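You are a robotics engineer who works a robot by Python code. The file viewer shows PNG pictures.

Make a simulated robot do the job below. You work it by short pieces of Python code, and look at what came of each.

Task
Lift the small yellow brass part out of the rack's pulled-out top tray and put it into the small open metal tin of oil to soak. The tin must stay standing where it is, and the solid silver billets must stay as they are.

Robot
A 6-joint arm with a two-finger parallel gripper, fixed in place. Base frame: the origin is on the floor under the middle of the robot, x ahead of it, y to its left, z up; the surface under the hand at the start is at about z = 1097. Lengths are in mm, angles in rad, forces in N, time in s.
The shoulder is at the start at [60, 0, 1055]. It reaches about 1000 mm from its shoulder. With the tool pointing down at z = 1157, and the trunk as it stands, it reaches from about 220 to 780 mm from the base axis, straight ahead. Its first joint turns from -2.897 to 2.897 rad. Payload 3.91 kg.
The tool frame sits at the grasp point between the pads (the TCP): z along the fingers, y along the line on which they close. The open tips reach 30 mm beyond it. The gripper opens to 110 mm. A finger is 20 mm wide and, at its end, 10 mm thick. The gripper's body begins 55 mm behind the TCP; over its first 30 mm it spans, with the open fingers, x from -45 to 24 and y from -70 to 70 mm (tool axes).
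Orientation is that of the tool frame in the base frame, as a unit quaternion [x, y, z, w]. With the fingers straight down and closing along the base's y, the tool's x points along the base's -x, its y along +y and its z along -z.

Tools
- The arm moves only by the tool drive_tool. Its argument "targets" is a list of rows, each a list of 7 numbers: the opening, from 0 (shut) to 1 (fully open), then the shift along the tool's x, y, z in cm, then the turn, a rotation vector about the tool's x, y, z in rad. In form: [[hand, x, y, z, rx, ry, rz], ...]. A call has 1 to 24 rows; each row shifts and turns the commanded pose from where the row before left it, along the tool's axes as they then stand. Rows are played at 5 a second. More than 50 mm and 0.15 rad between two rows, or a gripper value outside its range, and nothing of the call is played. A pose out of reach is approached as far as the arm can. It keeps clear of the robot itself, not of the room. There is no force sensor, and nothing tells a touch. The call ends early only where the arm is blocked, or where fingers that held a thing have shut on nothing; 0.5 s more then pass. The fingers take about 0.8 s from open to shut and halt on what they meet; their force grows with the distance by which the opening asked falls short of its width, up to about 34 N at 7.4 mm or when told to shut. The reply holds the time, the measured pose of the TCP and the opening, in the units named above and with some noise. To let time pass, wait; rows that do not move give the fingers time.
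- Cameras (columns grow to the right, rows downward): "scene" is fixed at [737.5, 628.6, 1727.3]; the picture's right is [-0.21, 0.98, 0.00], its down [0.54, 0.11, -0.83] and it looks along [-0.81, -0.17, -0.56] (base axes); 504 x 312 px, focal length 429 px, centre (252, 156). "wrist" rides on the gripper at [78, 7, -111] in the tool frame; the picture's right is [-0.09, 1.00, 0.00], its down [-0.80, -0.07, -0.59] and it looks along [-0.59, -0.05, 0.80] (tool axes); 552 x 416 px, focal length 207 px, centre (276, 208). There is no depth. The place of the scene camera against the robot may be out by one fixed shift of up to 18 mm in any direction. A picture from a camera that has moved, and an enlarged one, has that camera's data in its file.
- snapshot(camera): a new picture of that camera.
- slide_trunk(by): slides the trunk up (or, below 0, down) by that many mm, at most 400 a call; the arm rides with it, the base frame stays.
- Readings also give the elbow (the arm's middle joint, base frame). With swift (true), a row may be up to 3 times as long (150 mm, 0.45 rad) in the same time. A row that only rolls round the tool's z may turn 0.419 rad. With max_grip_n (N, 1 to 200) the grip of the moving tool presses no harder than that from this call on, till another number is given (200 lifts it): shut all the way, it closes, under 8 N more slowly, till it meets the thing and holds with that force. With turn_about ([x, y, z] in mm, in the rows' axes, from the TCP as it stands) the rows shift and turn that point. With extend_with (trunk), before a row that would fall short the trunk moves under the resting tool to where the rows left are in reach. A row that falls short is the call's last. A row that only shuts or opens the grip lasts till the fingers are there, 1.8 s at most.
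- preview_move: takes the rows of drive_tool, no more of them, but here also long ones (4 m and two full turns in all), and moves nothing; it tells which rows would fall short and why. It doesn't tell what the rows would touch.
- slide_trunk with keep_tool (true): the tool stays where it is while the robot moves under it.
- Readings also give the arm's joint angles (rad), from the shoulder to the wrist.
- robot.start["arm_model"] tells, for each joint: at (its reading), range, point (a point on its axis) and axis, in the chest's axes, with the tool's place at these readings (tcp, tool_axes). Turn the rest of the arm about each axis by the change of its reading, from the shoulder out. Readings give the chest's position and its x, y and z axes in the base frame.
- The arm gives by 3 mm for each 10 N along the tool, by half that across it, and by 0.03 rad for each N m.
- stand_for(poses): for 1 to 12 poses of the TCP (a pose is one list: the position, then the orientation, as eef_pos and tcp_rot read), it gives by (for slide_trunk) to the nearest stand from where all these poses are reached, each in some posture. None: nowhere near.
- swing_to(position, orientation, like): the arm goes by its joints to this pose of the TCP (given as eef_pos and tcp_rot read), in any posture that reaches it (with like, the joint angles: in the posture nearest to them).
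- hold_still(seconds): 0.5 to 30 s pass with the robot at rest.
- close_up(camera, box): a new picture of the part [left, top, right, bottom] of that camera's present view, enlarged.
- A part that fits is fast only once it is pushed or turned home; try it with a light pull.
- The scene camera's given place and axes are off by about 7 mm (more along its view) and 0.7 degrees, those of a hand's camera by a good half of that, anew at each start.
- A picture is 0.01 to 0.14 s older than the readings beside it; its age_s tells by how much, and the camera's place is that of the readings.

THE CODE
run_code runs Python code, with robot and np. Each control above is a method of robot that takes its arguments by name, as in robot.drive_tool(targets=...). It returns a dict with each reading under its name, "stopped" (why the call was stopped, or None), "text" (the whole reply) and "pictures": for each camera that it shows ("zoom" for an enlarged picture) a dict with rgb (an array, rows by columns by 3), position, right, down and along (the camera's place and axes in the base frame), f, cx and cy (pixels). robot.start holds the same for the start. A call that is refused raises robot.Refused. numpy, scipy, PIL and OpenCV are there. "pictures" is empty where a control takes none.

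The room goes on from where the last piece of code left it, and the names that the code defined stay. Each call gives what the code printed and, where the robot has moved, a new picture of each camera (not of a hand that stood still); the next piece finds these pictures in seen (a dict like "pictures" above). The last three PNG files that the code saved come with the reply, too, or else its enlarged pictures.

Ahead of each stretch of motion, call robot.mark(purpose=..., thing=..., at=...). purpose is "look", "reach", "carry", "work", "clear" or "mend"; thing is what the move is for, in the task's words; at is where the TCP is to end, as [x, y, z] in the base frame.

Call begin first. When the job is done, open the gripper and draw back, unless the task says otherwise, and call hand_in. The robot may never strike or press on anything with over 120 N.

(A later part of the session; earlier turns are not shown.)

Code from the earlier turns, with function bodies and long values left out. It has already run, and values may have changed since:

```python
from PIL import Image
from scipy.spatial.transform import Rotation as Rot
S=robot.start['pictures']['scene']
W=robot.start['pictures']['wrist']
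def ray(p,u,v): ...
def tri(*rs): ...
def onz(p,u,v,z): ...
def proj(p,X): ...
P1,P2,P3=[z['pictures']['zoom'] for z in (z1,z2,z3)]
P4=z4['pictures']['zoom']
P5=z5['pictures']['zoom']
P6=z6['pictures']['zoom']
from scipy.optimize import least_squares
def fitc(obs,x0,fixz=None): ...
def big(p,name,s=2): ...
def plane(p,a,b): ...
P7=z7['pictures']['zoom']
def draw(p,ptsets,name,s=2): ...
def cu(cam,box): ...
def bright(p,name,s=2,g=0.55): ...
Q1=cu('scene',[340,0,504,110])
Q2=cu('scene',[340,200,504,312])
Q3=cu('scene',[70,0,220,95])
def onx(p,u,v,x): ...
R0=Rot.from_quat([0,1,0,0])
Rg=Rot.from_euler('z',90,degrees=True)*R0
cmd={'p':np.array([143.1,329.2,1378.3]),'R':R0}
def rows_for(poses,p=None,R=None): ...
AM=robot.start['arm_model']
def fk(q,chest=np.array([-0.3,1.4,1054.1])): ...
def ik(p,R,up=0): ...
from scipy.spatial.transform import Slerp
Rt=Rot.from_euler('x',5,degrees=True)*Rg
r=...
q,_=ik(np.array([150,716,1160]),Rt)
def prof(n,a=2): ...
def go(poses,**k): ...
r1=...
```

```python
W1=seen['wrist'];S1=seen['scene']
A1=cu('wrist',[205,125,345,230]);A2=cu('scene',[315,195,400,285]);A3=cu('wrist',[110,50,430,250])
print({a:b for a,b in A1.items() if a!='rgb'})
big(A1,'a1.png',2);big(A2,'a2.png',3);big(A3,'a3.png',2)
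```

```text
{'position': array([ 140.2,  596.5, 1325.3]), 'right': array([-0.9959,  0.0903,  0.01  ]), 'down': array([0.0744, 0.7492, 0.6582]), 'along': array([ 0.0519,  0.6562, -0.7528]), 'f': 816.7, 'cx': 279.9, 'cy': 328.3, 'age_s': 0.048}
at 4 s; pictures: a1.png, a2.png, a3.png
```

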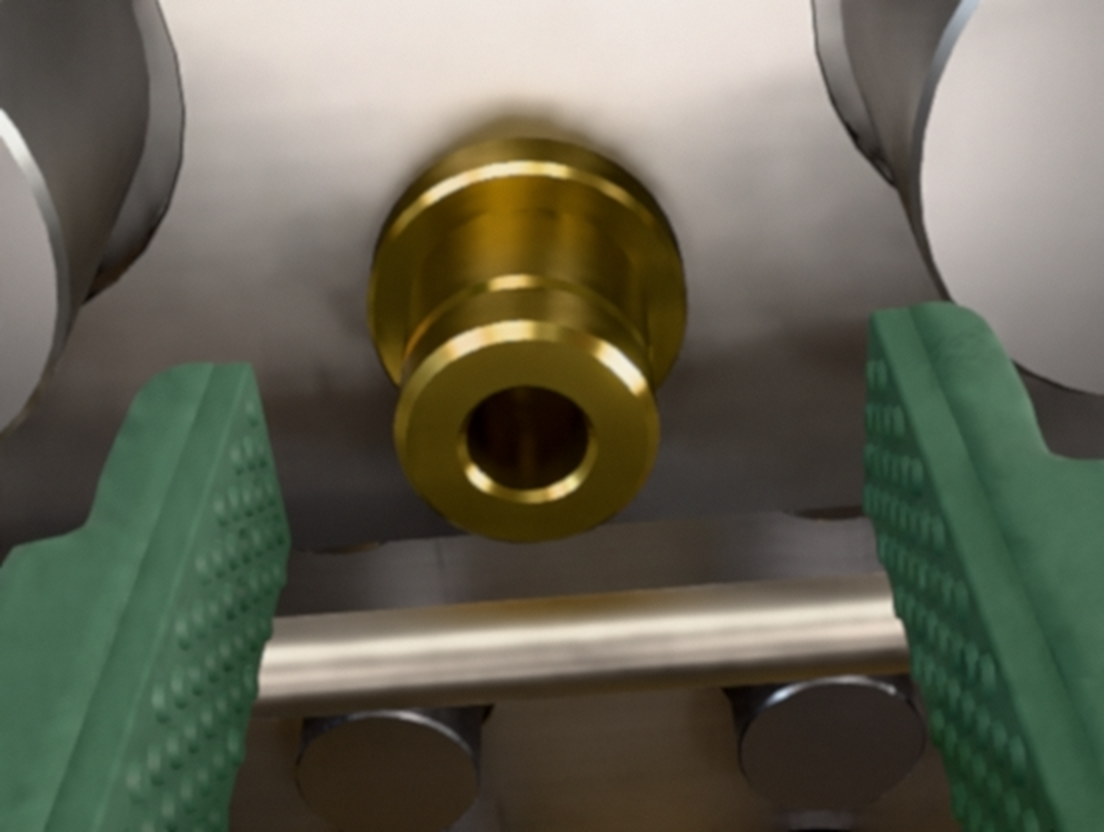

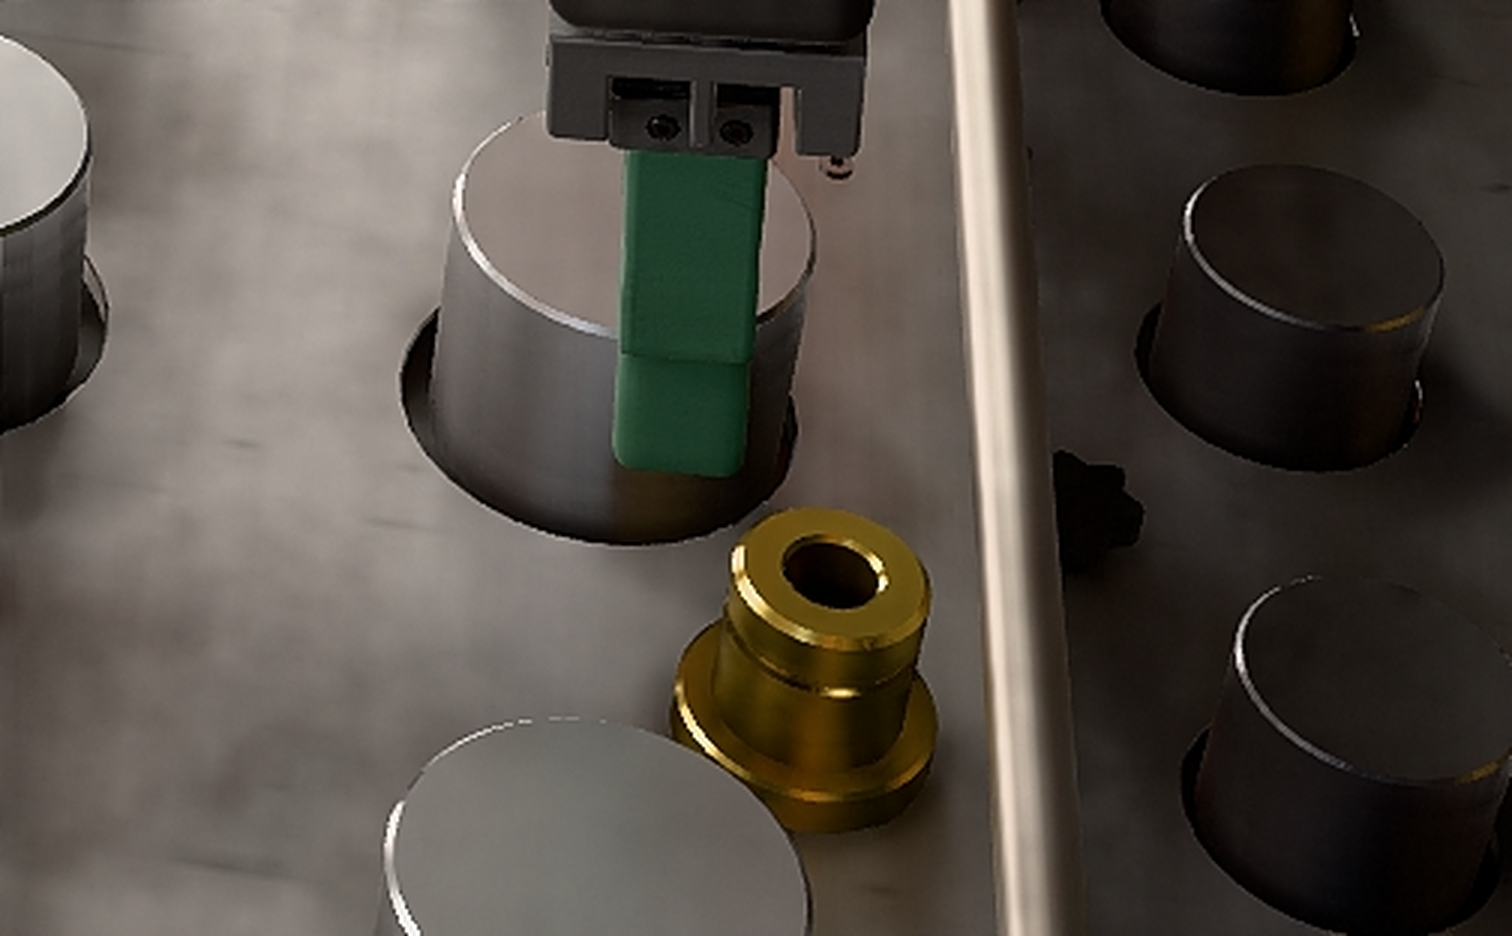

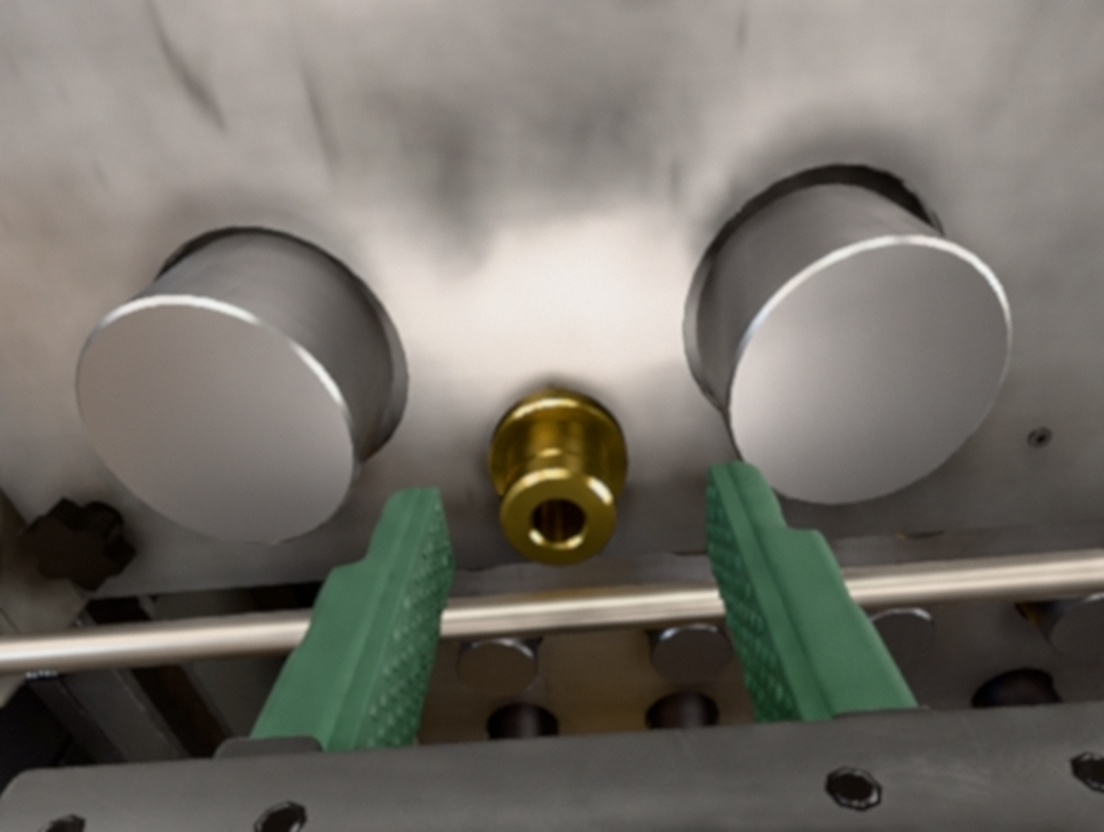

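```python
def crop(p,box,s,name,g=0.7):
    a=(255*(p['rgb']/255.)**g).astype(np.uint8)
    im=Image.fromarray(a).crop(box);im=im.resize((im.width*s,im.height*s),Image.BICUBIC);im.save(name)
print('brass',tri(ray(P3,500,220),ray(A1,527/2,443/2)),tri(ray(P1,797/3,401/3),ray(A1,527/2,443/2)),tri(ray(P1,797/3,401/3),ray(P3,500,220)))
print('screw',tri(ray(A3,1039/2,437/2),ray(Q2,235/2,60/2)))
big(P4,'p4.png',2);big(P2,'p2.png',3);big(P6,'p6.png',2)
```

```text
brass (array([ 150.4,  712.3, 1152.7]), [2.9, 2.9]) (array([ 152.7,  715.4, 1148.7]), [1.6, 1.6]) (array([ 149.4,  717.8, 1147.9]), [1.1, 1.1])
screw (array([  -8.6,  724. , 1106.8]), [1.1, 1.1])
at 4 s; pictures: p4.png, p2.png, p6.png
```

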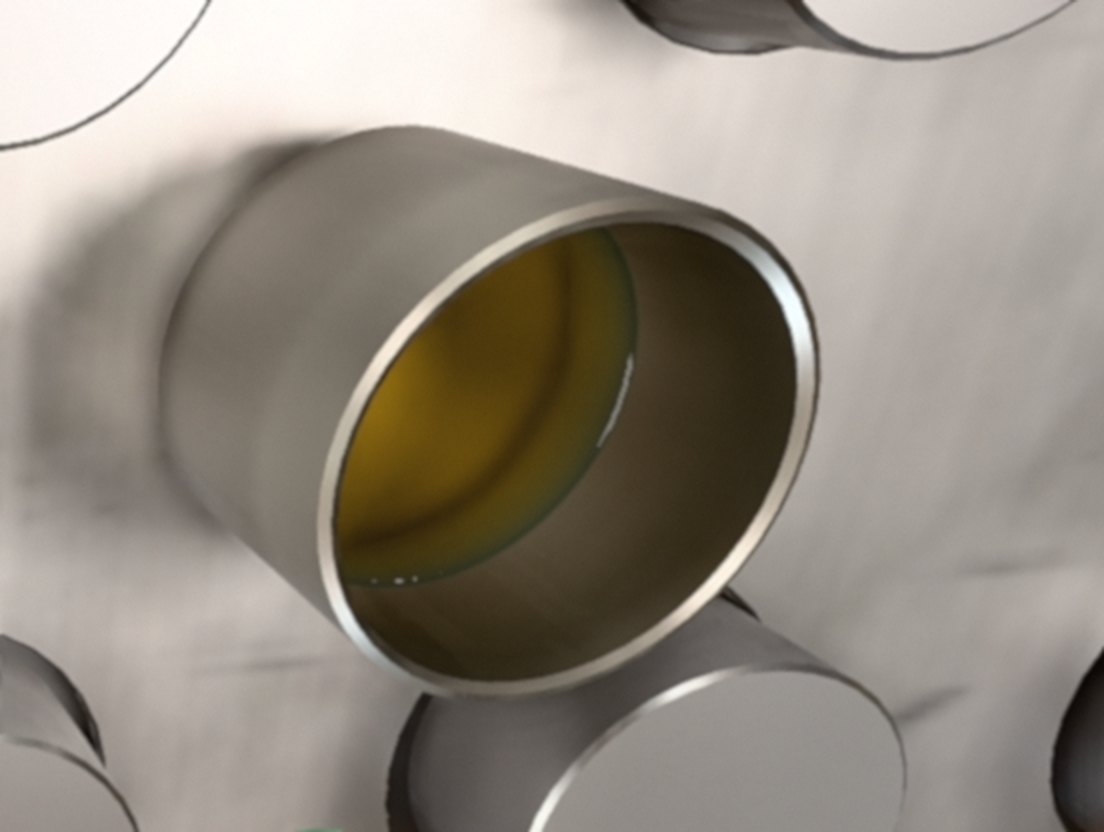

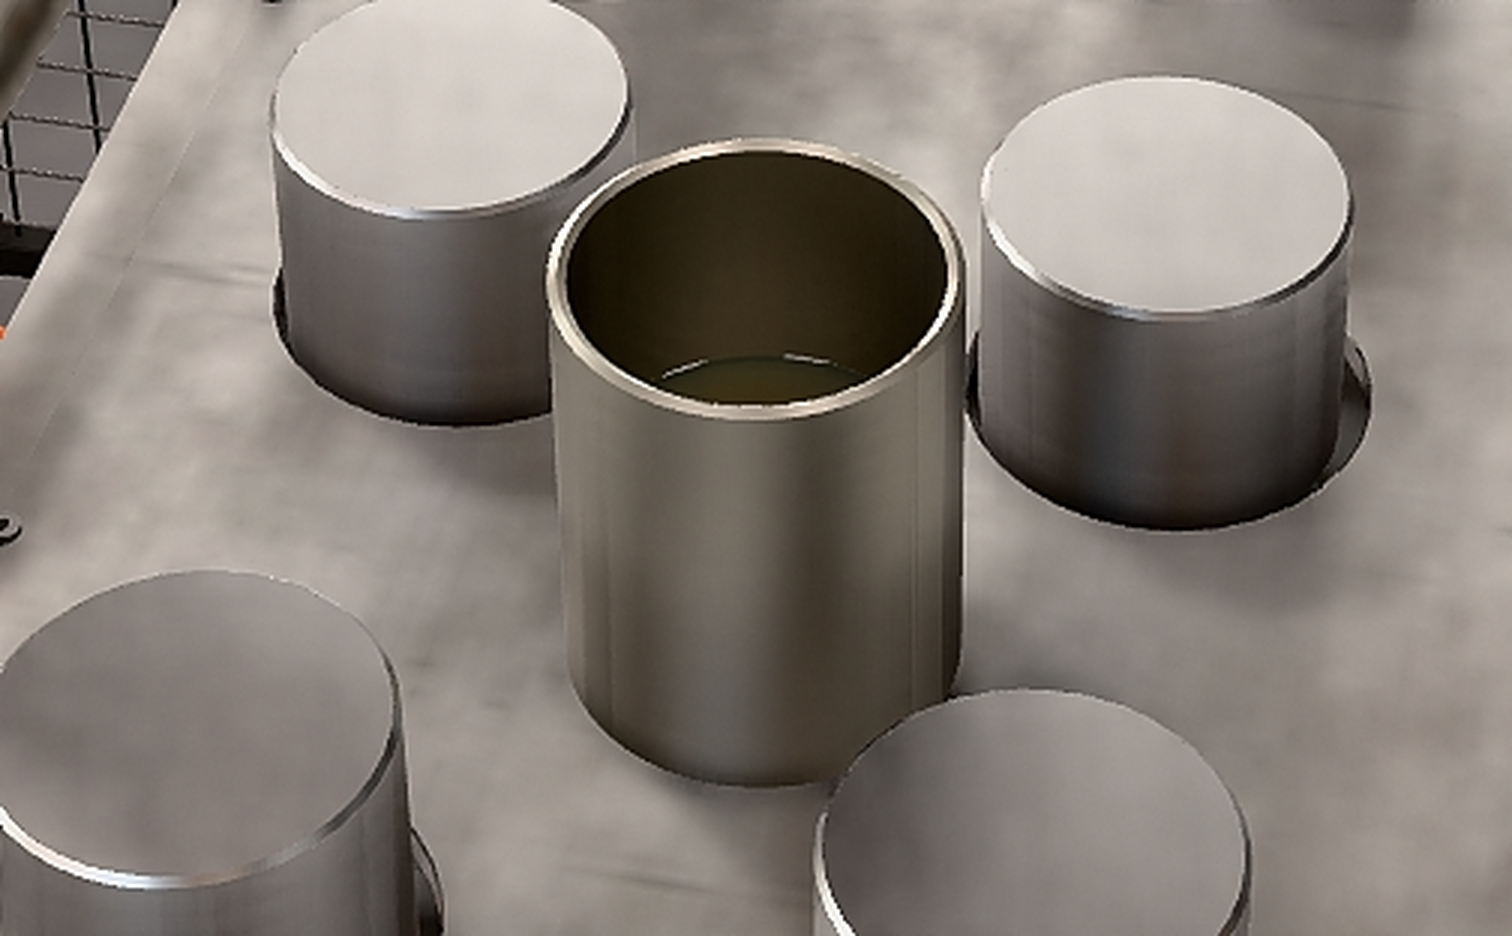

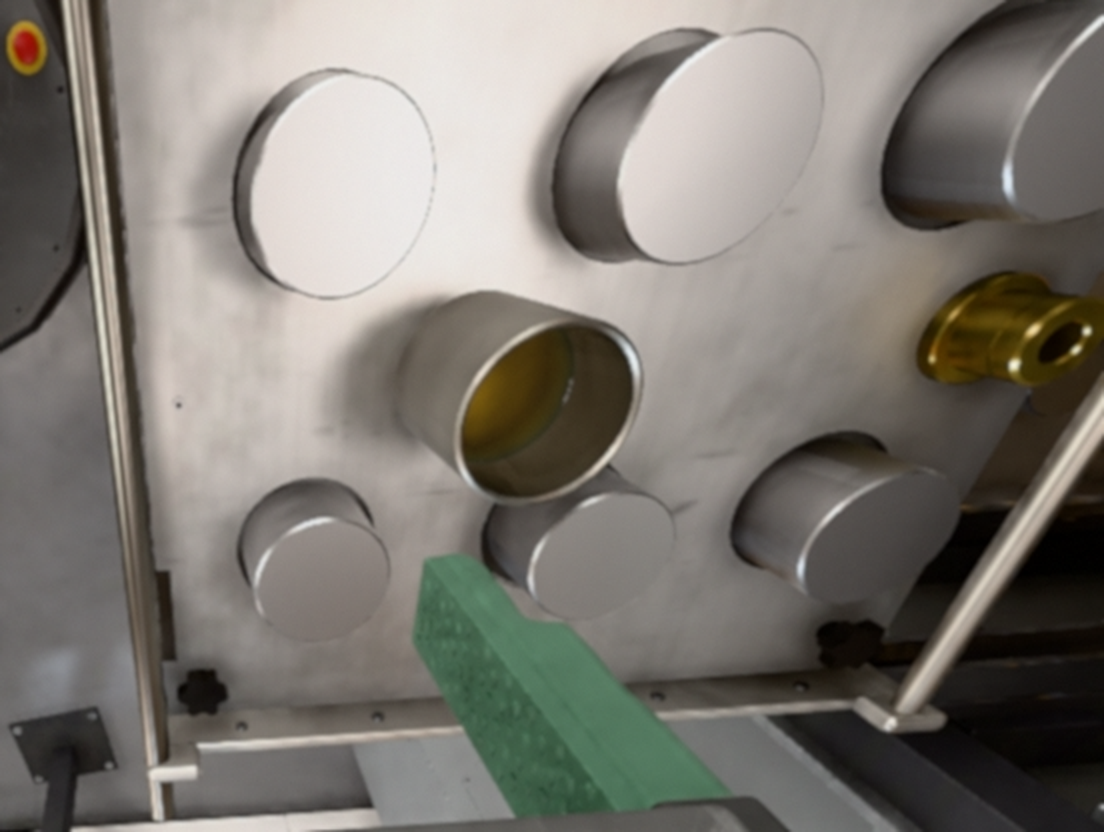

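```python
def corr(p,e):
    M=np.array([p['right'],p['down'],p['along']]).T
    M2=M@Rot.from_rotvec(e[3:]/1000).as_matrix()
    q=dict(p);q['position']=p['position']+M@e[:3];q['right'],q['down'],q['along']=M2.T;return q
def isS(p):return abs(p['position'][0]-737.5)<1
def sc(pts,s):return [(u/s,v/s) for u,v in pts]
pose0=(np.array(robot.start['eef_pos']),R0,109.8)
pose1=(np.array(r1['eef_pos']),Rot.from_quat(r1['tcp_rot']),54.5)
# tool pose implied by the wrist camera's data
for p,ps in ((W,pose0),(P3,pose0),(P4,pose0),(P6,pose0),(W1,pose1),(A1,pose1),(A3,pose1)):
    print(ps[1].inv().apply(p['position']-ps[0]).round(1),ps[1].inv().apply(p['along']).round(4))
PTS={'brass':([150,715,1149],[(P3,500,220),(A1,527/2,443/2),(P1,797/3,401/3)]),
 'screw1':([-8,724,1106],[(A3,1039/2,437/2),(Q2,235/2,60/2)]),
 'screw2':([151,341,1106],[(P5,79,172),(P6,179/2,404/2)])}
CIR={'tin_in':([149,484,1190,31],[(P2,sc([(568,275),(947,272),(762,152),(752,404)],3)),(P4,sc([(333,525),(797,375),(640,222),(505,681)],2))]),
 'B':([69,542,1152,35],[(P2,sc([(981,198),(1354,203),(1165,75),(1170,320)],3)),(P6,sc([(617,190),(824,92),(765,28),(678,265)],2))]),
 'C':([69,678,1152,35],[(Q2,sc([(27,88),(224,98),(122,28),(130,155)],2)),(A3,sc([(730,405),(1012,328),(905,236),(836,503)],2))]),
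 'F':([229,678,1152,35],[(Q2,sc([(221,458),(92,356),(118,537)],2)),(A3,sc([(77,385),(356,450),(175,296),(260,543)],2)),(P6,sc([(799,562),(912,469),(959,505),(846,603)],2))])}
# fingertip corners: (picture, pose, sx, sy, u, v): inner corners
FT=[(W,pose0,1,-1,595/3,522/3),(W,pose0,-1,-1,616/3,590/3),(P6,pose0,1,1,426/2,557/2),(P6,pose0,-1,1,413/2,641/2),
    (A1,pose1,1,-1,250/2,363/2),(A1,pose1,-1,-1,291/2,543/2),(A1,pose1,1,1,872/2,311/2),(A1,pose1,-1,1,864/2,492/2),
    (P7,pose0,-1,-1,357/3,763/3),(P7,pose0,1,-1,425/3,693/3),(P7,pose0,-1,1,1178/3,853/3)]
FO=[(A2,pose1,1,-1,612/3,466/3),(A2,pose1,-1,-1,744/3,479/3)]
def ba(verbose=True):
    x0=np.r_[np.zeros(12),28,10,np.concatenate([v[0] for v in PTS.values()]),np.concatenate([v[0] for v in CIR.values()])].astype(float)
    def res(x):
        C=lambda p:corr(p,x[:6] if isS(p) else x[6:12])
        r=list(x[:6]/[9,9,12,10,10,10])+list(x[6:12]/[3,3,5,6,6,6])+[(x[12]-30)/4,(x[13]-10)/0.5]
        def pr(p,X,u,v,s=0.5):
            q=C(p);d=(X-q['position'])@q['along'];return list((proj(q,X)-[u,v])/p['f']*d/s)
        i=14
        for k,(g,obs) in PTS.items():
            for p,u,v in obs:r+=pr(p,x[i:i+3],u,v)
            i+=3
        for k,(g,obs) in CIR.items():
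            c=x[i:i+4];i+=4
            for p,pts in obs:
                q=C(p)
                for u,v in pts:
                    o,d=ray(q,u,v);X=o+d*(c[2]-o[2])/d[2];r.append((np.hypot(*(X[:2]-c[:2]))-c[3])/0.7)
        for p,ps,sx,sy,u,v in FT:r+=pr(p,ps[0]+ps[1].apply([sx*x[13],sy*ps[2]/2,x[12]]),u,v)
        for p,ps,sx,sy,u,v in FO:r+=pr(p,ps[0]+ps[1].apply([sx*x[13],sy*(ps[2]/2+9),x[12]]),u,v,0.8)
        return np.array(r)
    s=least_squares(res,x0);x=s.x
    sd=np.sqrt(np.diag(np.linalg.inv(s.jac.T@s.jac)))
    print('scene',x[:6].round(1),'wrist',x[6:12].round(1),'L,w',x[12:14].round(1),sd[12:14].round(1),'cost',round(s.cost,1),len(s.fun))
    i=14;out={}
    for k in PTS:out[k]=x[i:i+3];print(k,x[i:i+3].round(1),sd[i:i+3].round(1));i+=3
    for k in CIR:out[k]=x[i:i+4];print(k,x[i:i+4].round(1),sd[i:i+4].round(1));i+=4
    if verbose:print(s.fun.round(1))
    return x,out
X,OUT=ba()
```

```text
[  79.7    5.6 -111.3] [-0.5923 -0.0515  0.804 ]
[  79.7    5.6 -111.3] [-0.5923 -0.0515  0.804 ]
[  79.7    5.6 -111.3] [-0.5923 -0.0515  0.804 ]
[  79.7    5.6 -111.3] [-0.5923 -0.0515  0.804 ]
[  77.     8.5 -110.3] [-0.5925 -0.0501  0.804 ]
[  77.     8.5 -110.3] [-0.5925 -0.0501  0.804 ]
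[  77.     8.5 -110.3] [-0.5925 -0.0501  0.804 ]
scene [-8.6 -1.1  2.1 -5.  12.  -0.5] wrist [-2.4  2.9  7.8  4.2  8.8  3.6] L,w [26.   9.6] [2.7 0.2] cost 79.9 89
brass [ 153.7  718.3 1147.6] [0.4 0.7 2.9]
screw1 [  -5.5  727.6 1106.1] [1.7 1.3 3.7]
screw2 [ 155.  344. 1106.] [0.7 0.5 3.1]
tin_in [ 153.4  484.1 1190.2   31.7] [0.5 0.4 2.9 0.3]
B [  76.4  543.5 1153.1   34. ] [0.6 0.6 3.  0.3]
C [  74.8  681.3 1153.5   33.8] [0.9 0.7 3.1 0.3]
F [ 235.9  679.  1152.9   33.7] [0.4 0.6 2.9 0.2]
[-1.  -0.1  0.2 -0.5  1.2 -0.1 -0.8  1.   1.6  0.7  1.5  0.6 -1.  -0.9
 -0.9  0.4  0.7  0.7  0.4 -0.6  0.2  0.3 -0.3  0.3 -0.1  0.   0.1 -0.1
 -0.8  0.6 -0.6 -0.9  1.5  0.3 -0.2  0.2 -0.1  0.1 -0.2 -0.2  0.5  0.4
 -0.3 -0.1  2.4  0.4 -0.  -0.  -1.  -0.5 -1.5  0.3 -0.8  0.9  0.4 -1.4
 -0.5 -1.3  0.3  0.8  0.7 -0.4  1.4  3.8  1.5  4.8  1.4  2.   2.1  2.
  2.1 -3.6 -1.9 -3.8 -1.1 -3.3 -2.  -2.9 -0.2  1.1  0.   0.3 -0.4 -1.2
  0.4  0.5  0.1 -2.3 -0.4]
at 4 s; pictures: none, as the robot has not moved
```

```python
MC=R0.inv().as_matrix()@np.array([W['right'],W['down'],W['along']]).T
def toolpose(p,w):
    R=Rot.from_matrix(np.array([p['right'],p['down'],p['along']]).T@MC.T)
    return (p['position']-R.apply([78.2,7,-111]),R,w)
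pose0=toolpose(W,110);pose1=toolpose(A1,54.7)
print(pose0[0],pose1[0],pose1[1].as_quat())
FT=[(f[0],pose0 if f[1][2]>100 else pose1)+f[2:] for f in FT];FO=[(f[0],pose1)+f[2:] for f in FO]
X,OUT=ba()
for i in range(4):
    s=robot.snapshot(camera='wrist');print(s.get('eef_pos'),s.get('gripper_width'),s['pictures']['wrist']['position'])
```

```text
[ 141.6  327.8 1378.6] [ 147.2452162   683.52771798 1221.08013034] [-0.70511624  0.70789781  0.029989    0.02815041]
scene [-9.  -2.9 -0.2 -6.8 12.3  0.4] wrist [-1.9  2.4  7.2  2.5  6.7  3.2] L,w [26.4  9.6] [2.7 0.2] cost 22.2 89
brass [ 153.8  718.6 1146.9] [0.4 0.7 2.9]
screw1 [  -6.7  728.3 1104.5] [1.7 1.3 3.7]
screw2 [ 155.   343.5 1105.7] [0.7 0.5 3.1]
tin_in [ 153.3  483.9 1190.1   31.7] [0.5 0.4 2.9 0.3]
B [  76.4  543.4 1152.8   34. ] [0.6 0.6 3.  0.3]
C [  74.1  681.6 1152.5   33.9] [0.9 0.7 3.1 0.3]
F [ 236.1  678.9 1152.5   33.9] [0.4 0.6 2.9 0.2]
[-1.  -0.3 -0.  -0.7  1.2  0.  -0.6  0.8  1.4  0.4  1.1  0.5 -0.9 -0.8
 -0.5  0.2  0.5  0.8 -0.2 -0.1  0.3  0.4 -0.3  0.4  0.3 -0.  -0.3  0.1
 -0.6  0.5 -0.6 -0.9  1.3  0.3 -0.2  0.2 -0.   0.2 -0.2 -0.3  0.5  0.3
 -0.3 -0.2  2.1  0.7 -0.1 -0.2 -0.9 -0.6 -1.1  0.1 -0.3  0.8  0.3 -1.1
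 -0.6 -0.9  0.1  0.5  0.7 -0.7  1.2  0.2 -0.4  1.3 -0.4 -1.   0.1 -1.
  0.4  0.4 -0.3  0.1  0.1 -0.6 -0.1 -0.2  1.4  1.1  0.1  0.2 -0.5 -1.8
  0.2  1.6 -0.3 -1.2 -0.9]
None None [ 140.2  596.5 1325.3]
None None [ 140.2  596.5 1325.3]
None None [ 140.2  596.5 1325.3]
None None [ 140.2  596.5 1325.3]
at 4 s; pictures: none, as the robot has not moved
```

```python
cmd['p']=pose1[0].copy()
def bez(P,ss):
    P=np.array(P,float);t=np.linspace(0,1,400)
    from scipy.special import comb
    n=len(P)-1;c=sum(comb(n,i)*((1-t)**(n-i)*t**i)[:,None]*P[i] for i in range(n+1))
    l=np.r_[0,np.cumsum(np.linalg.norm(np.diff(c,axis=0),axis=1))];l/=l[-1]
    return [np.array([np.interp(s,l,c[:,k]) for k in range(3)]) for s in ss]
G=np.array([153.8,716.8,1160.5])
path=bez([cmd['p'],[153.8,712,1196],[153.8,716,1190],G],prof(7))
print(robot.preview_move(targets=rows_for([(0.5,p,Rt) for p in path]))['text'])
robot.mark(purpose='reach',thing='small yellow brass part',at=list(G))
r2=go([(0.5,p,Rt) for p in path])
B1=cu('wrist',[205,125,345,230]);B2=cu('scene',[315,205,410,290])
print(toolpose(B1,0)[0]);big(B1,'b1.png',2);big(B2,'b2.png',3)
```

```text
every row is in reach
time_s: 6.1
eef_pos: [156.8, 718.1, 1161.6]
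tcp_rot: [-0.706, 0.708, 0.029, 0.029]
gripper_width: 54.0
joint angles: [-1.524, 1.023, 0.0, 0.283, 0.007, 1.751, -0.044]
elbow: [76.4, 342.5, 1322.2]
joints allow a turn about the tool's z of: [2.967, -2.967]
trunk travel left (down, up): [-470.0, 70.0]
chest position: [-0.7, 3.8, 1054.4]
chest axes: [[1.0, 0.0, 0.0003], [0.0, 1.0, -0.0026], [-0.0003, 0.0026, 1.0]]
[ 156.42140073  718.21092727 1160.94806155]
at 6 s; pictures: scene, wrist, b1.png, b2.png
```

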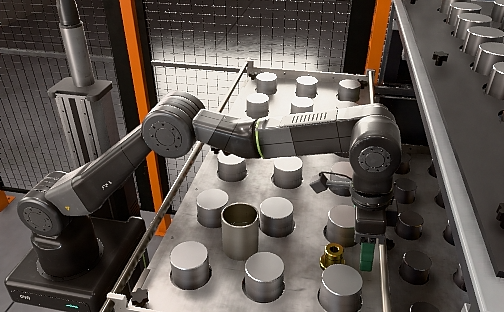

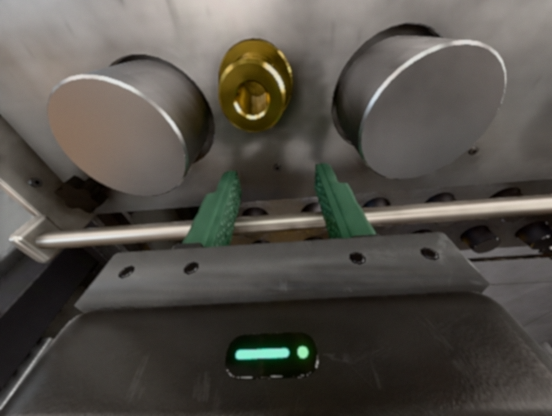

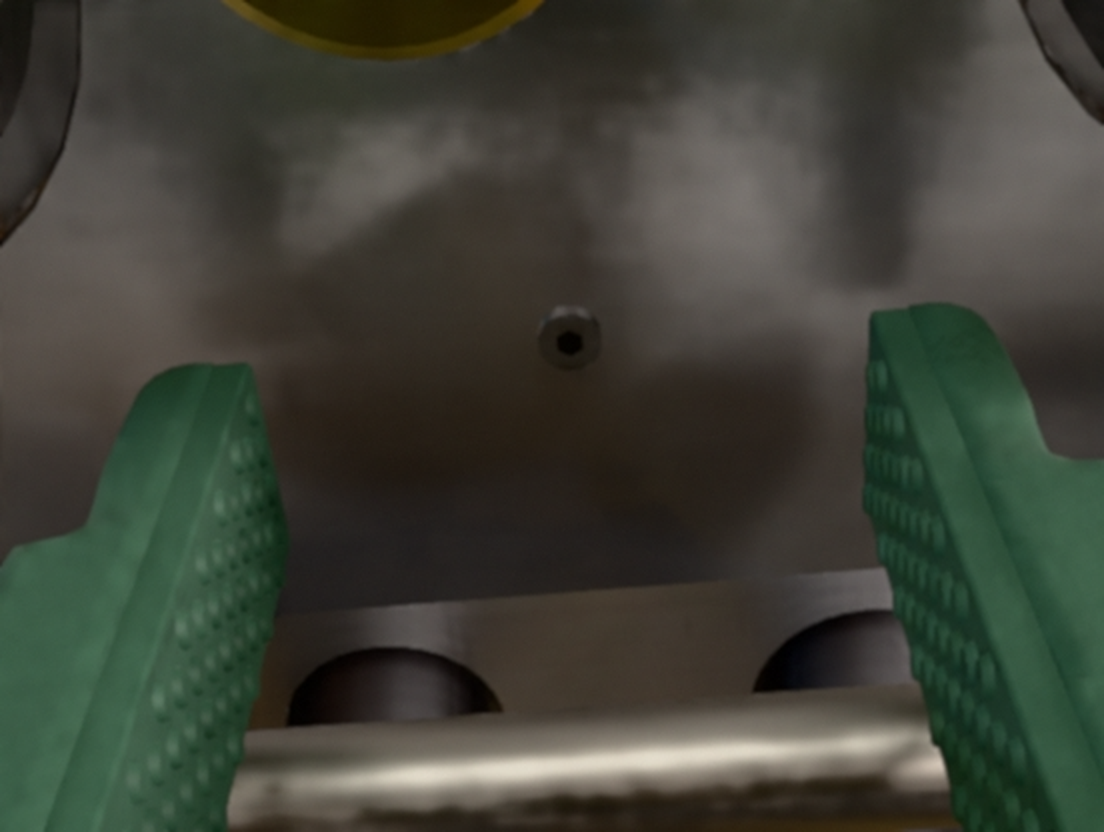

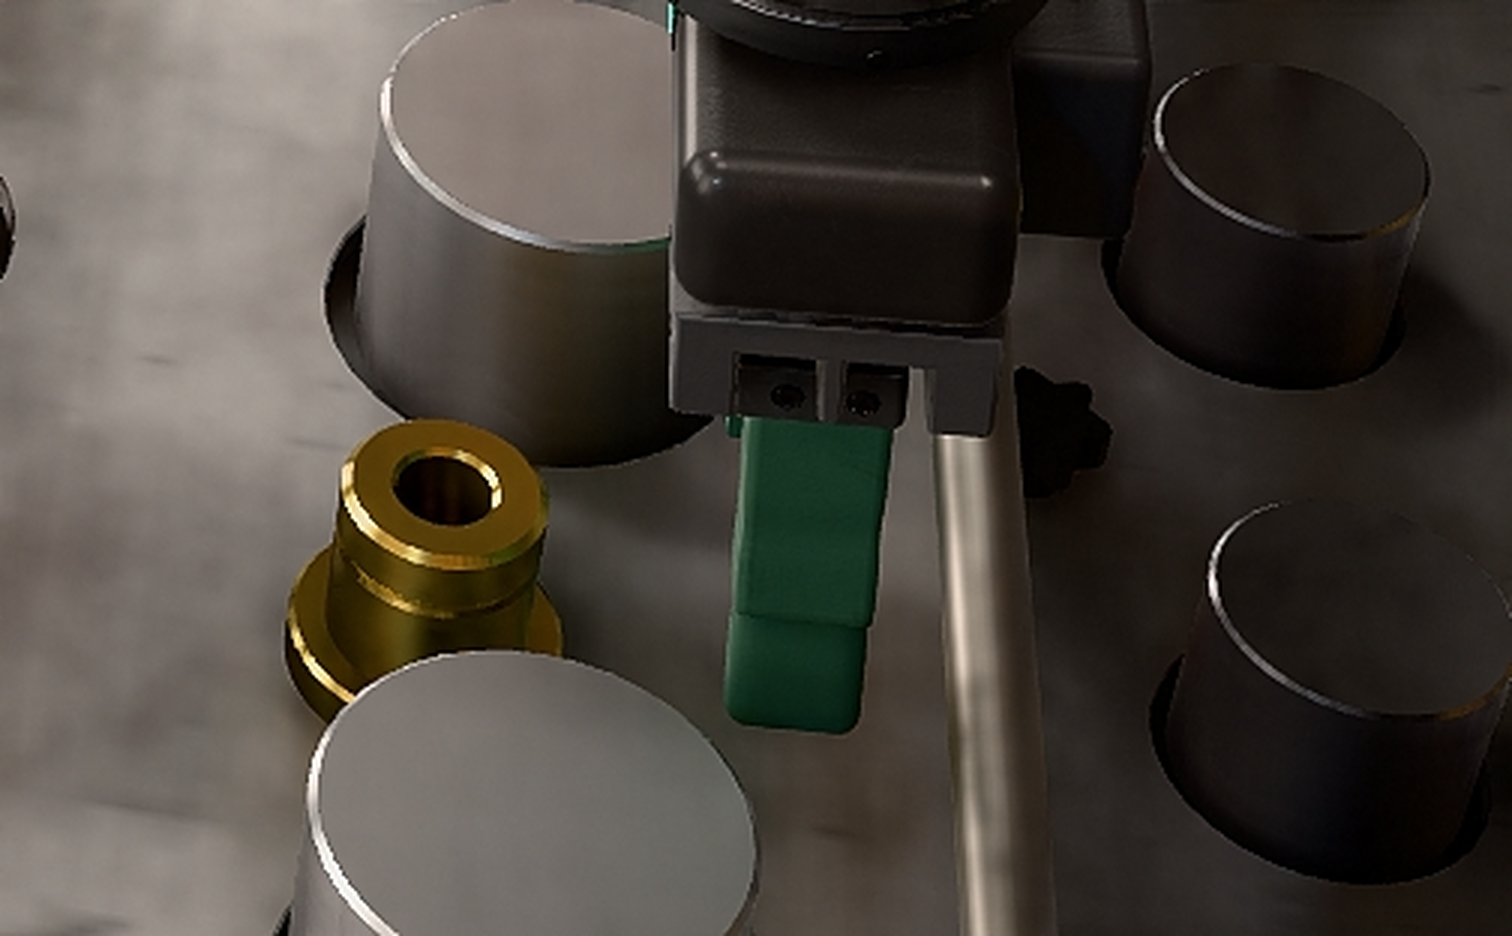

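```python
W2=seen['wrist'];S2=seen['scene']
C1=cu('wrist',[180,25,340,145]);C2=cu('scene',[295,215,385,290]);C3=cu('scene',[198,190,282,274])
import time;time.sleep(1)
C1b=cu('wrist',[180,25,340,145])
print('change',np.abs(C1['rgb'].astype(int)-C1b['rgb']).mean(),np.percentile(np.abs(C1['rgb'].astype(int)-C1b['rgb']),99.9))
big(C1b,'c1.png',2);big(C2,'c2.png',3);big(C3,'c3.png',3)
```

```text
change 1.8504476727982162 6.0
at 6 s; pictures: c1.png, c2.png, c3.png
```

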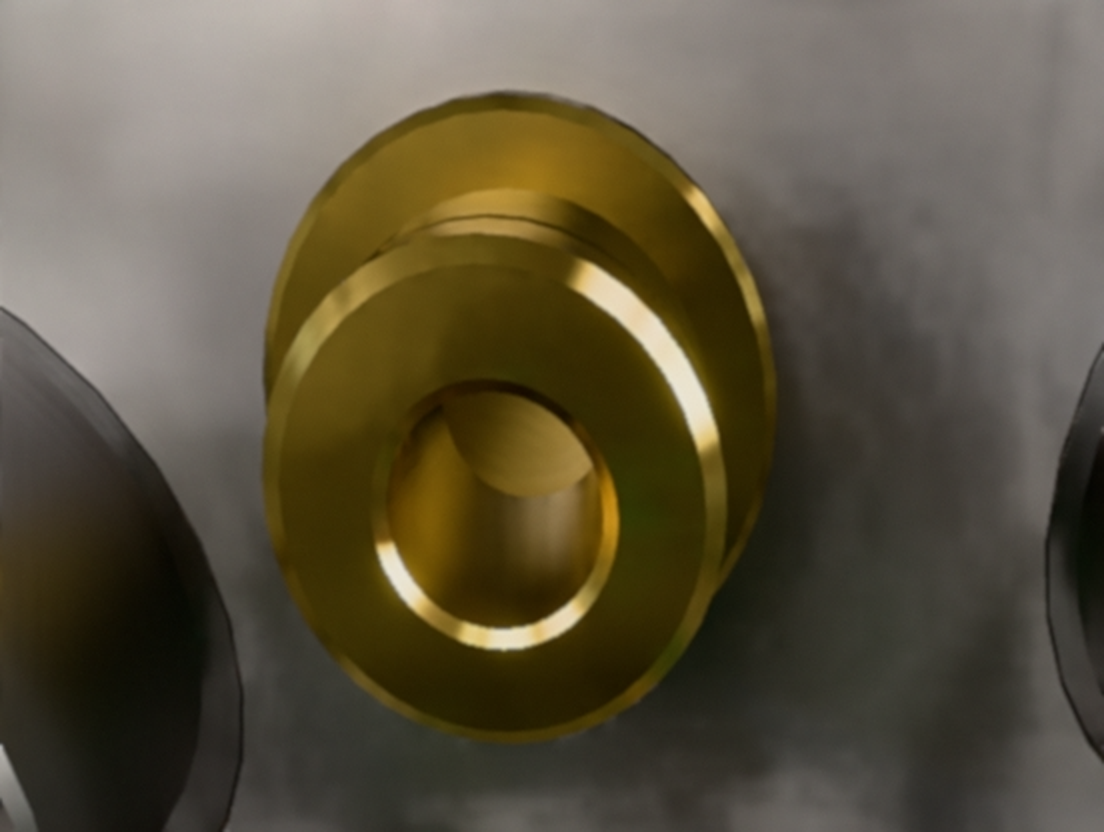

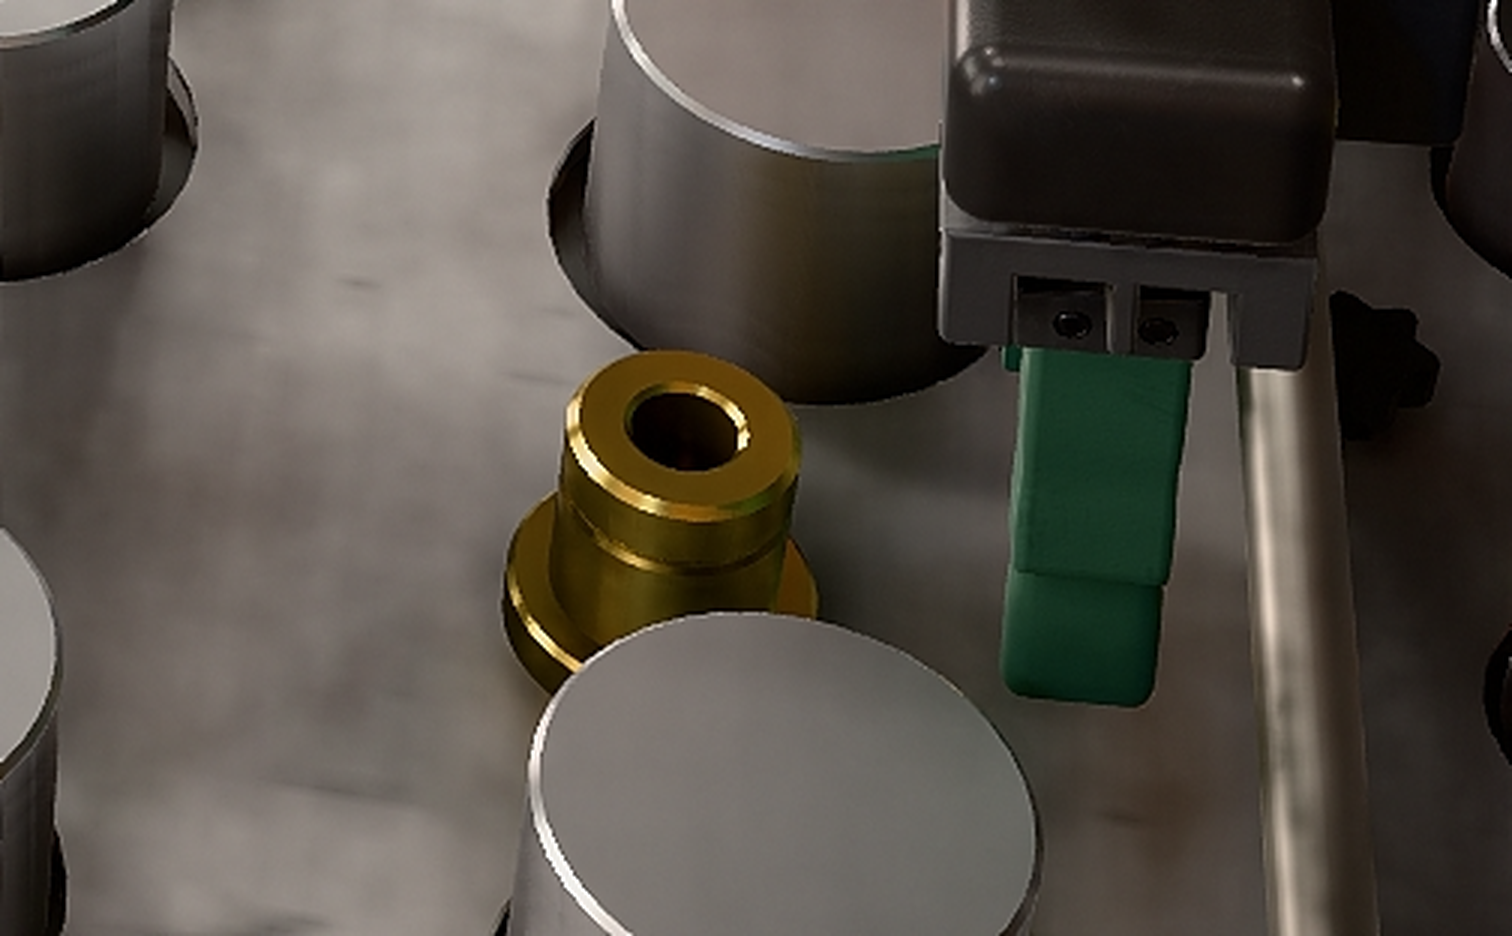

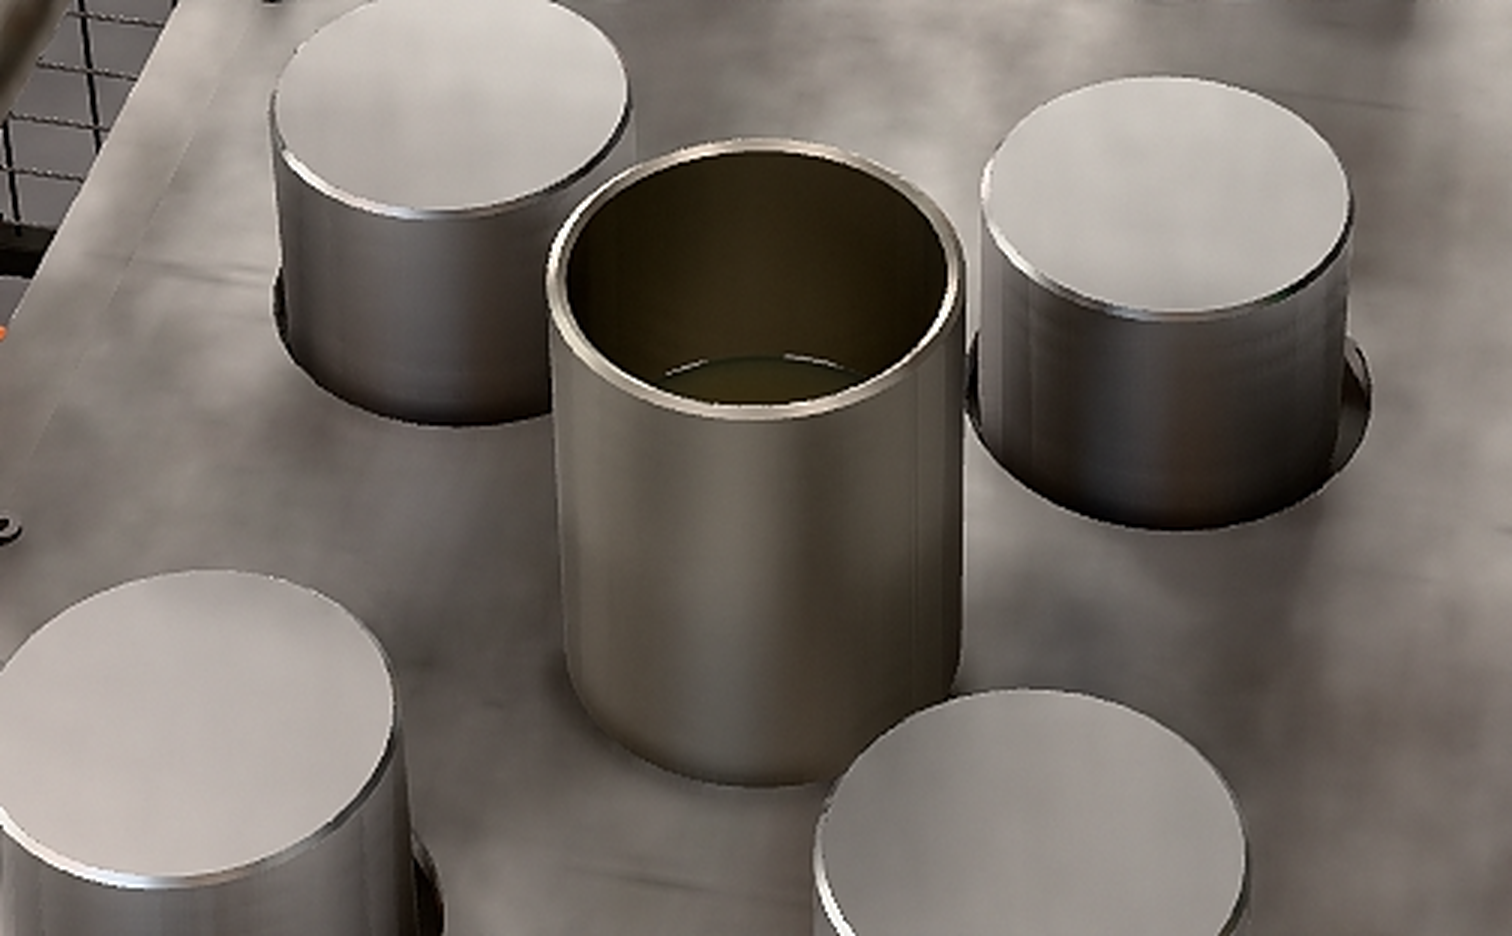

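```python
C4=cu('wrist',[30,40,250,210]);C5=cu('wrist',[310,15,530,195])
big(C4,'c4.png',2);big(C5,'c5.png',2)
CC=lambda p:corr(p,X[:6] if isS(p) else X[6:12])
print(tri(ray(CC(C1b),496/2,518/2),ray(CC(C2),688/3,427/3)))
print(toolpose(C4,0)[0],toolpose(W2,0)[0])
```

```text
(array([ 164.3,  663.6, 1148. ]), [0.1, 0.1])
[ 156.42140073  718.21092727 1160.94806155] [ 156.42140073  718.21092727 1160.94806155]
at 6 s; pictures: c4.png, c5.png
```

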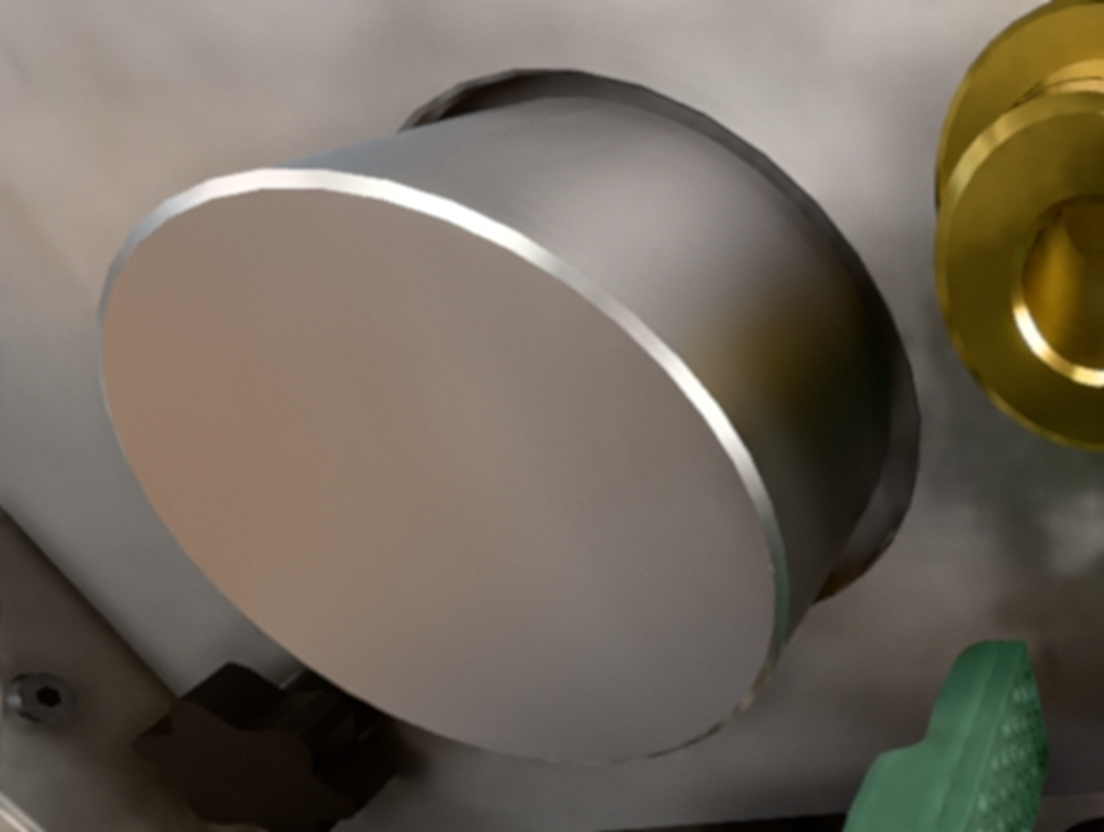

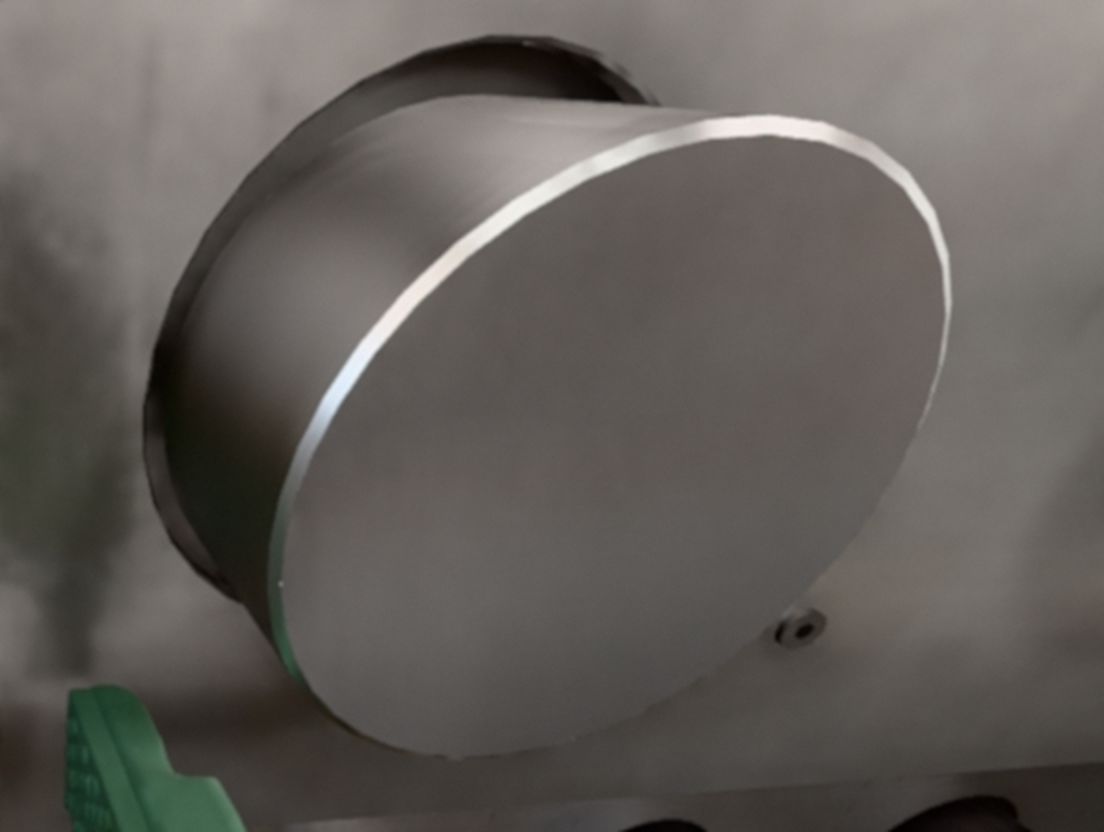

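```python
PTS['brass2']=([164,664,1148],[(C1b,496/2,519/2),(C2,688/3,427/3)])
PTS['screw1'][1].append((C5,803/2,629/2))
CIR['C'][1].append((C5,sc([(274,580),(951,290),(765,122),(465,757)],2)))
CIR['F'][1].append((C4,sc([(100,330),(783,595),(295,177),(580,764)],2)))
CIR['brassrim']=([164,664,1146,16],[(C1b,sc([(263,470),(726,510),(488,233),(508,743)],2)),(C2,sc([(564,428),(802,445),(684,521)],3))])
pose2=toolpose(B1,54.7)
FO+= [(C2,pose2,1,-1,1000/3,695/3),(C2,pose2,-1,-1,1153/3,710/3)]
X,OUT=ba()
CC=lambda p:corr(p,X[:6] if isS(p) else X[6:12])
print('flange',fitc([(CC(C1b),sc([(264,365),(777,400),(505,92),(700,185),(330,180)],2))],[164,664,1113,22],1113))
# finger thickness at the tip and at the step (tool frame, on the near face x=+9.6)
def ontool(p,ps,u,v,x):
    o,d=ray(CC(p),u,v);o=ps[1].inv().apply(o-ps[0]);d=ps[1].inv().apply(d);return (o+d*(x-o[0])/d[0]).round(1)
for u,v in ((250,363),(135,400),(87,527),(15,550),(872,311),(990,325),(1045,452),(1104,462)):
    print(ontool(B1,pose2,u/2,v/2,9.6),ontool(B1,pose2,u/2,v/2,8))
```

```text
scene [-8.7 -2.6 -0.2 -5.8 11.8  0.3] wrist [-1.8  2.4  6.   0.1  6.2  3.5] L,w [25.8  9.7] [2.7 0.2] cost 30.0 114
brass [ 154.   718.3 1147.9] [0.4 0.6 2.8]
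screw1 [  -6.6  728.  1105.8] [1.3 0.9 3.1]
screw2 [ 155.3  343.5 1106.9] [0.7 0.5 3. ]
brass2 [ 164.2  663.3 1148.7] [0.5 0.5 2.8]
tin_in [ 153.5  483.9 1191.1   31.7] [0.5 0.4 2.8 0.3]
B [  76.6  543.3 1153.9   34. ] [0.6 0.5 2.8 0.3]
C [  74.4  681.6 1153.4   33.9] [0.7 0.5 2.8 0.3]
F [ 236.5  678.8 1153.8   33.7] [0.4 0.5 2.8 0.2]
brassrim [ 164.3  663.1 1147.1   17. ] [0.5 0.5 2.8 0.3]
[-1.  -0.3 -0.  -0.6  1.2  0.  -0.6  0.8  1.2  0.   1.   0.6 -1.  -0.5
 -0.5 -0.1  0.1  0.8 -0.1 -0.2  0.3  0.2 -0.2  0.1 -0.2  0.1  0.1 -0.
 -0.1  0.1  0.1  0.2 -0.3  0.  -0.6  0.4 -0.6 -0.9  1.3  0.4 -0.1  0.2
 -0.1  0.2 -0.1 -0.2  0.5  0.2 -0.3 -0.2  2.4  0.4  0.3 -0.5 -1.3  0.1
 -0.6 -0.   0.8 -1.  -0.7  0.1 -0.4  1.   0.4 -1.4  0.2 -0.2 -0.2  0.7
  1.1 -0.6  1.2  0.  -1.5 -1.1  0.5 -0.3 -0.2 -0.5  0.1  0.8  0.2 -0.1
  0.5 -0.4  1.8 -0.2 -1.5  0.1 -1.6  0.6  0.5 -0.3  0.3  0.2 -0.9 -0.1
 -0.5  1.6  1.   0.1  0.3 -0.6 -1.9  0.2  1.6 -0.2 -0.9 -0.7  0.5 -0.4
 -1.6 -0.6]
flange (array([ 164.3,  663.6, 1113. ,   23.2]), array([ 0.1, -0.1, -0. ,  0.1, -0.1]))
[  9.6 -27.6  25.8] [  8.  -28.4  29.2]
[  9.6 -36.9  20.3] [  8.  -38.   23.6]
[  9.6 -36.4  -0.6] [  8.  -37.4   2.1]
[  9.6 -41.4  -3.2] [  8.  -42.5  -0.5]
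[ 9.6 27.8 25.9] [ 8.  28.4 29.3]
[ 9.6 37.1 21.3] [ 8.  38.  24.6]
[ 9.6 36.5 -0.6] [ 8.  37.3  2.1]
[ 9.6 40.3 -2.7] [ 8.  41.2 -0. ]
at 6 s; pictures: none, as the robot has not moved
```

```python
cmd['p']=pose2[0].copy()
G=np.array([163.8,663.3,1161.5])
ss=prof(8)
path=bez([cmd['p'],[163,708,1162],[163.5,695,1162],G],ss)
sl=Slerp([0,1],Rot.concatenate([Rt,Rg]))
poses=[(0.42,p,sl(min(1,s))) for p,s in zip(path,ss)]
print(np.round(path,1))
pv=robot.preview_move(targets=rows_for(poses))['text'];print(pv)
if 'every row' in pv:
    robot.mark(purpose='mend',thing='small yellow brass part',at=list(G))
    r3=go(poses)
    D1=cu('wrist',[205,115,345,220]);D2=cu('scene',[295,215,385,290])
    print(toolpose(D1,0)[0]);big(D1,'d1.png',2);big(D2,'d2.png',3)
```

```text
[[ 158.   715.5 1161.2]
 [ 160.3  709.8 1161.5]
 [ 162.2  700.6 1161.8]
 [ 163.1  691.3 1161.8]
 [ 163.5  682.  1161.8]
 [ 163.7  672.6 1161.6]
 [ 163.8  666.4 1161.5]
 [ 163.8  663.3 1161.5]]
every row is in reach
time_s: 7.9
eef_pos: [164.9, 662.2, 1161.6]
tcp_rot: [-0.706, 0.708, 0.001, 0.001]
gripper_width: 46.2
joint angles: [-1.51, 0.883, 0.0, 0.545, 0.002, 1.709, -0.058]
elbow: [79.4, 301.7, 1364.2]
joints allow a turn about the tool's z of: [2.967, -2.793]
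trunk travel left (down, up): [-470.0, 70.0]
chest position: [-0.7, 3.5, 1054.4]
chest axes: [[1.0, 0.0, 0.0003], [0.0, 1.0, -0.0024], [-0.0003, 0.0024, 1.0]]
[ 163.33324621  662.09178162 1161.82111949]
at 8 s; pictures: scene, wrist, d1.png, d2.png
```

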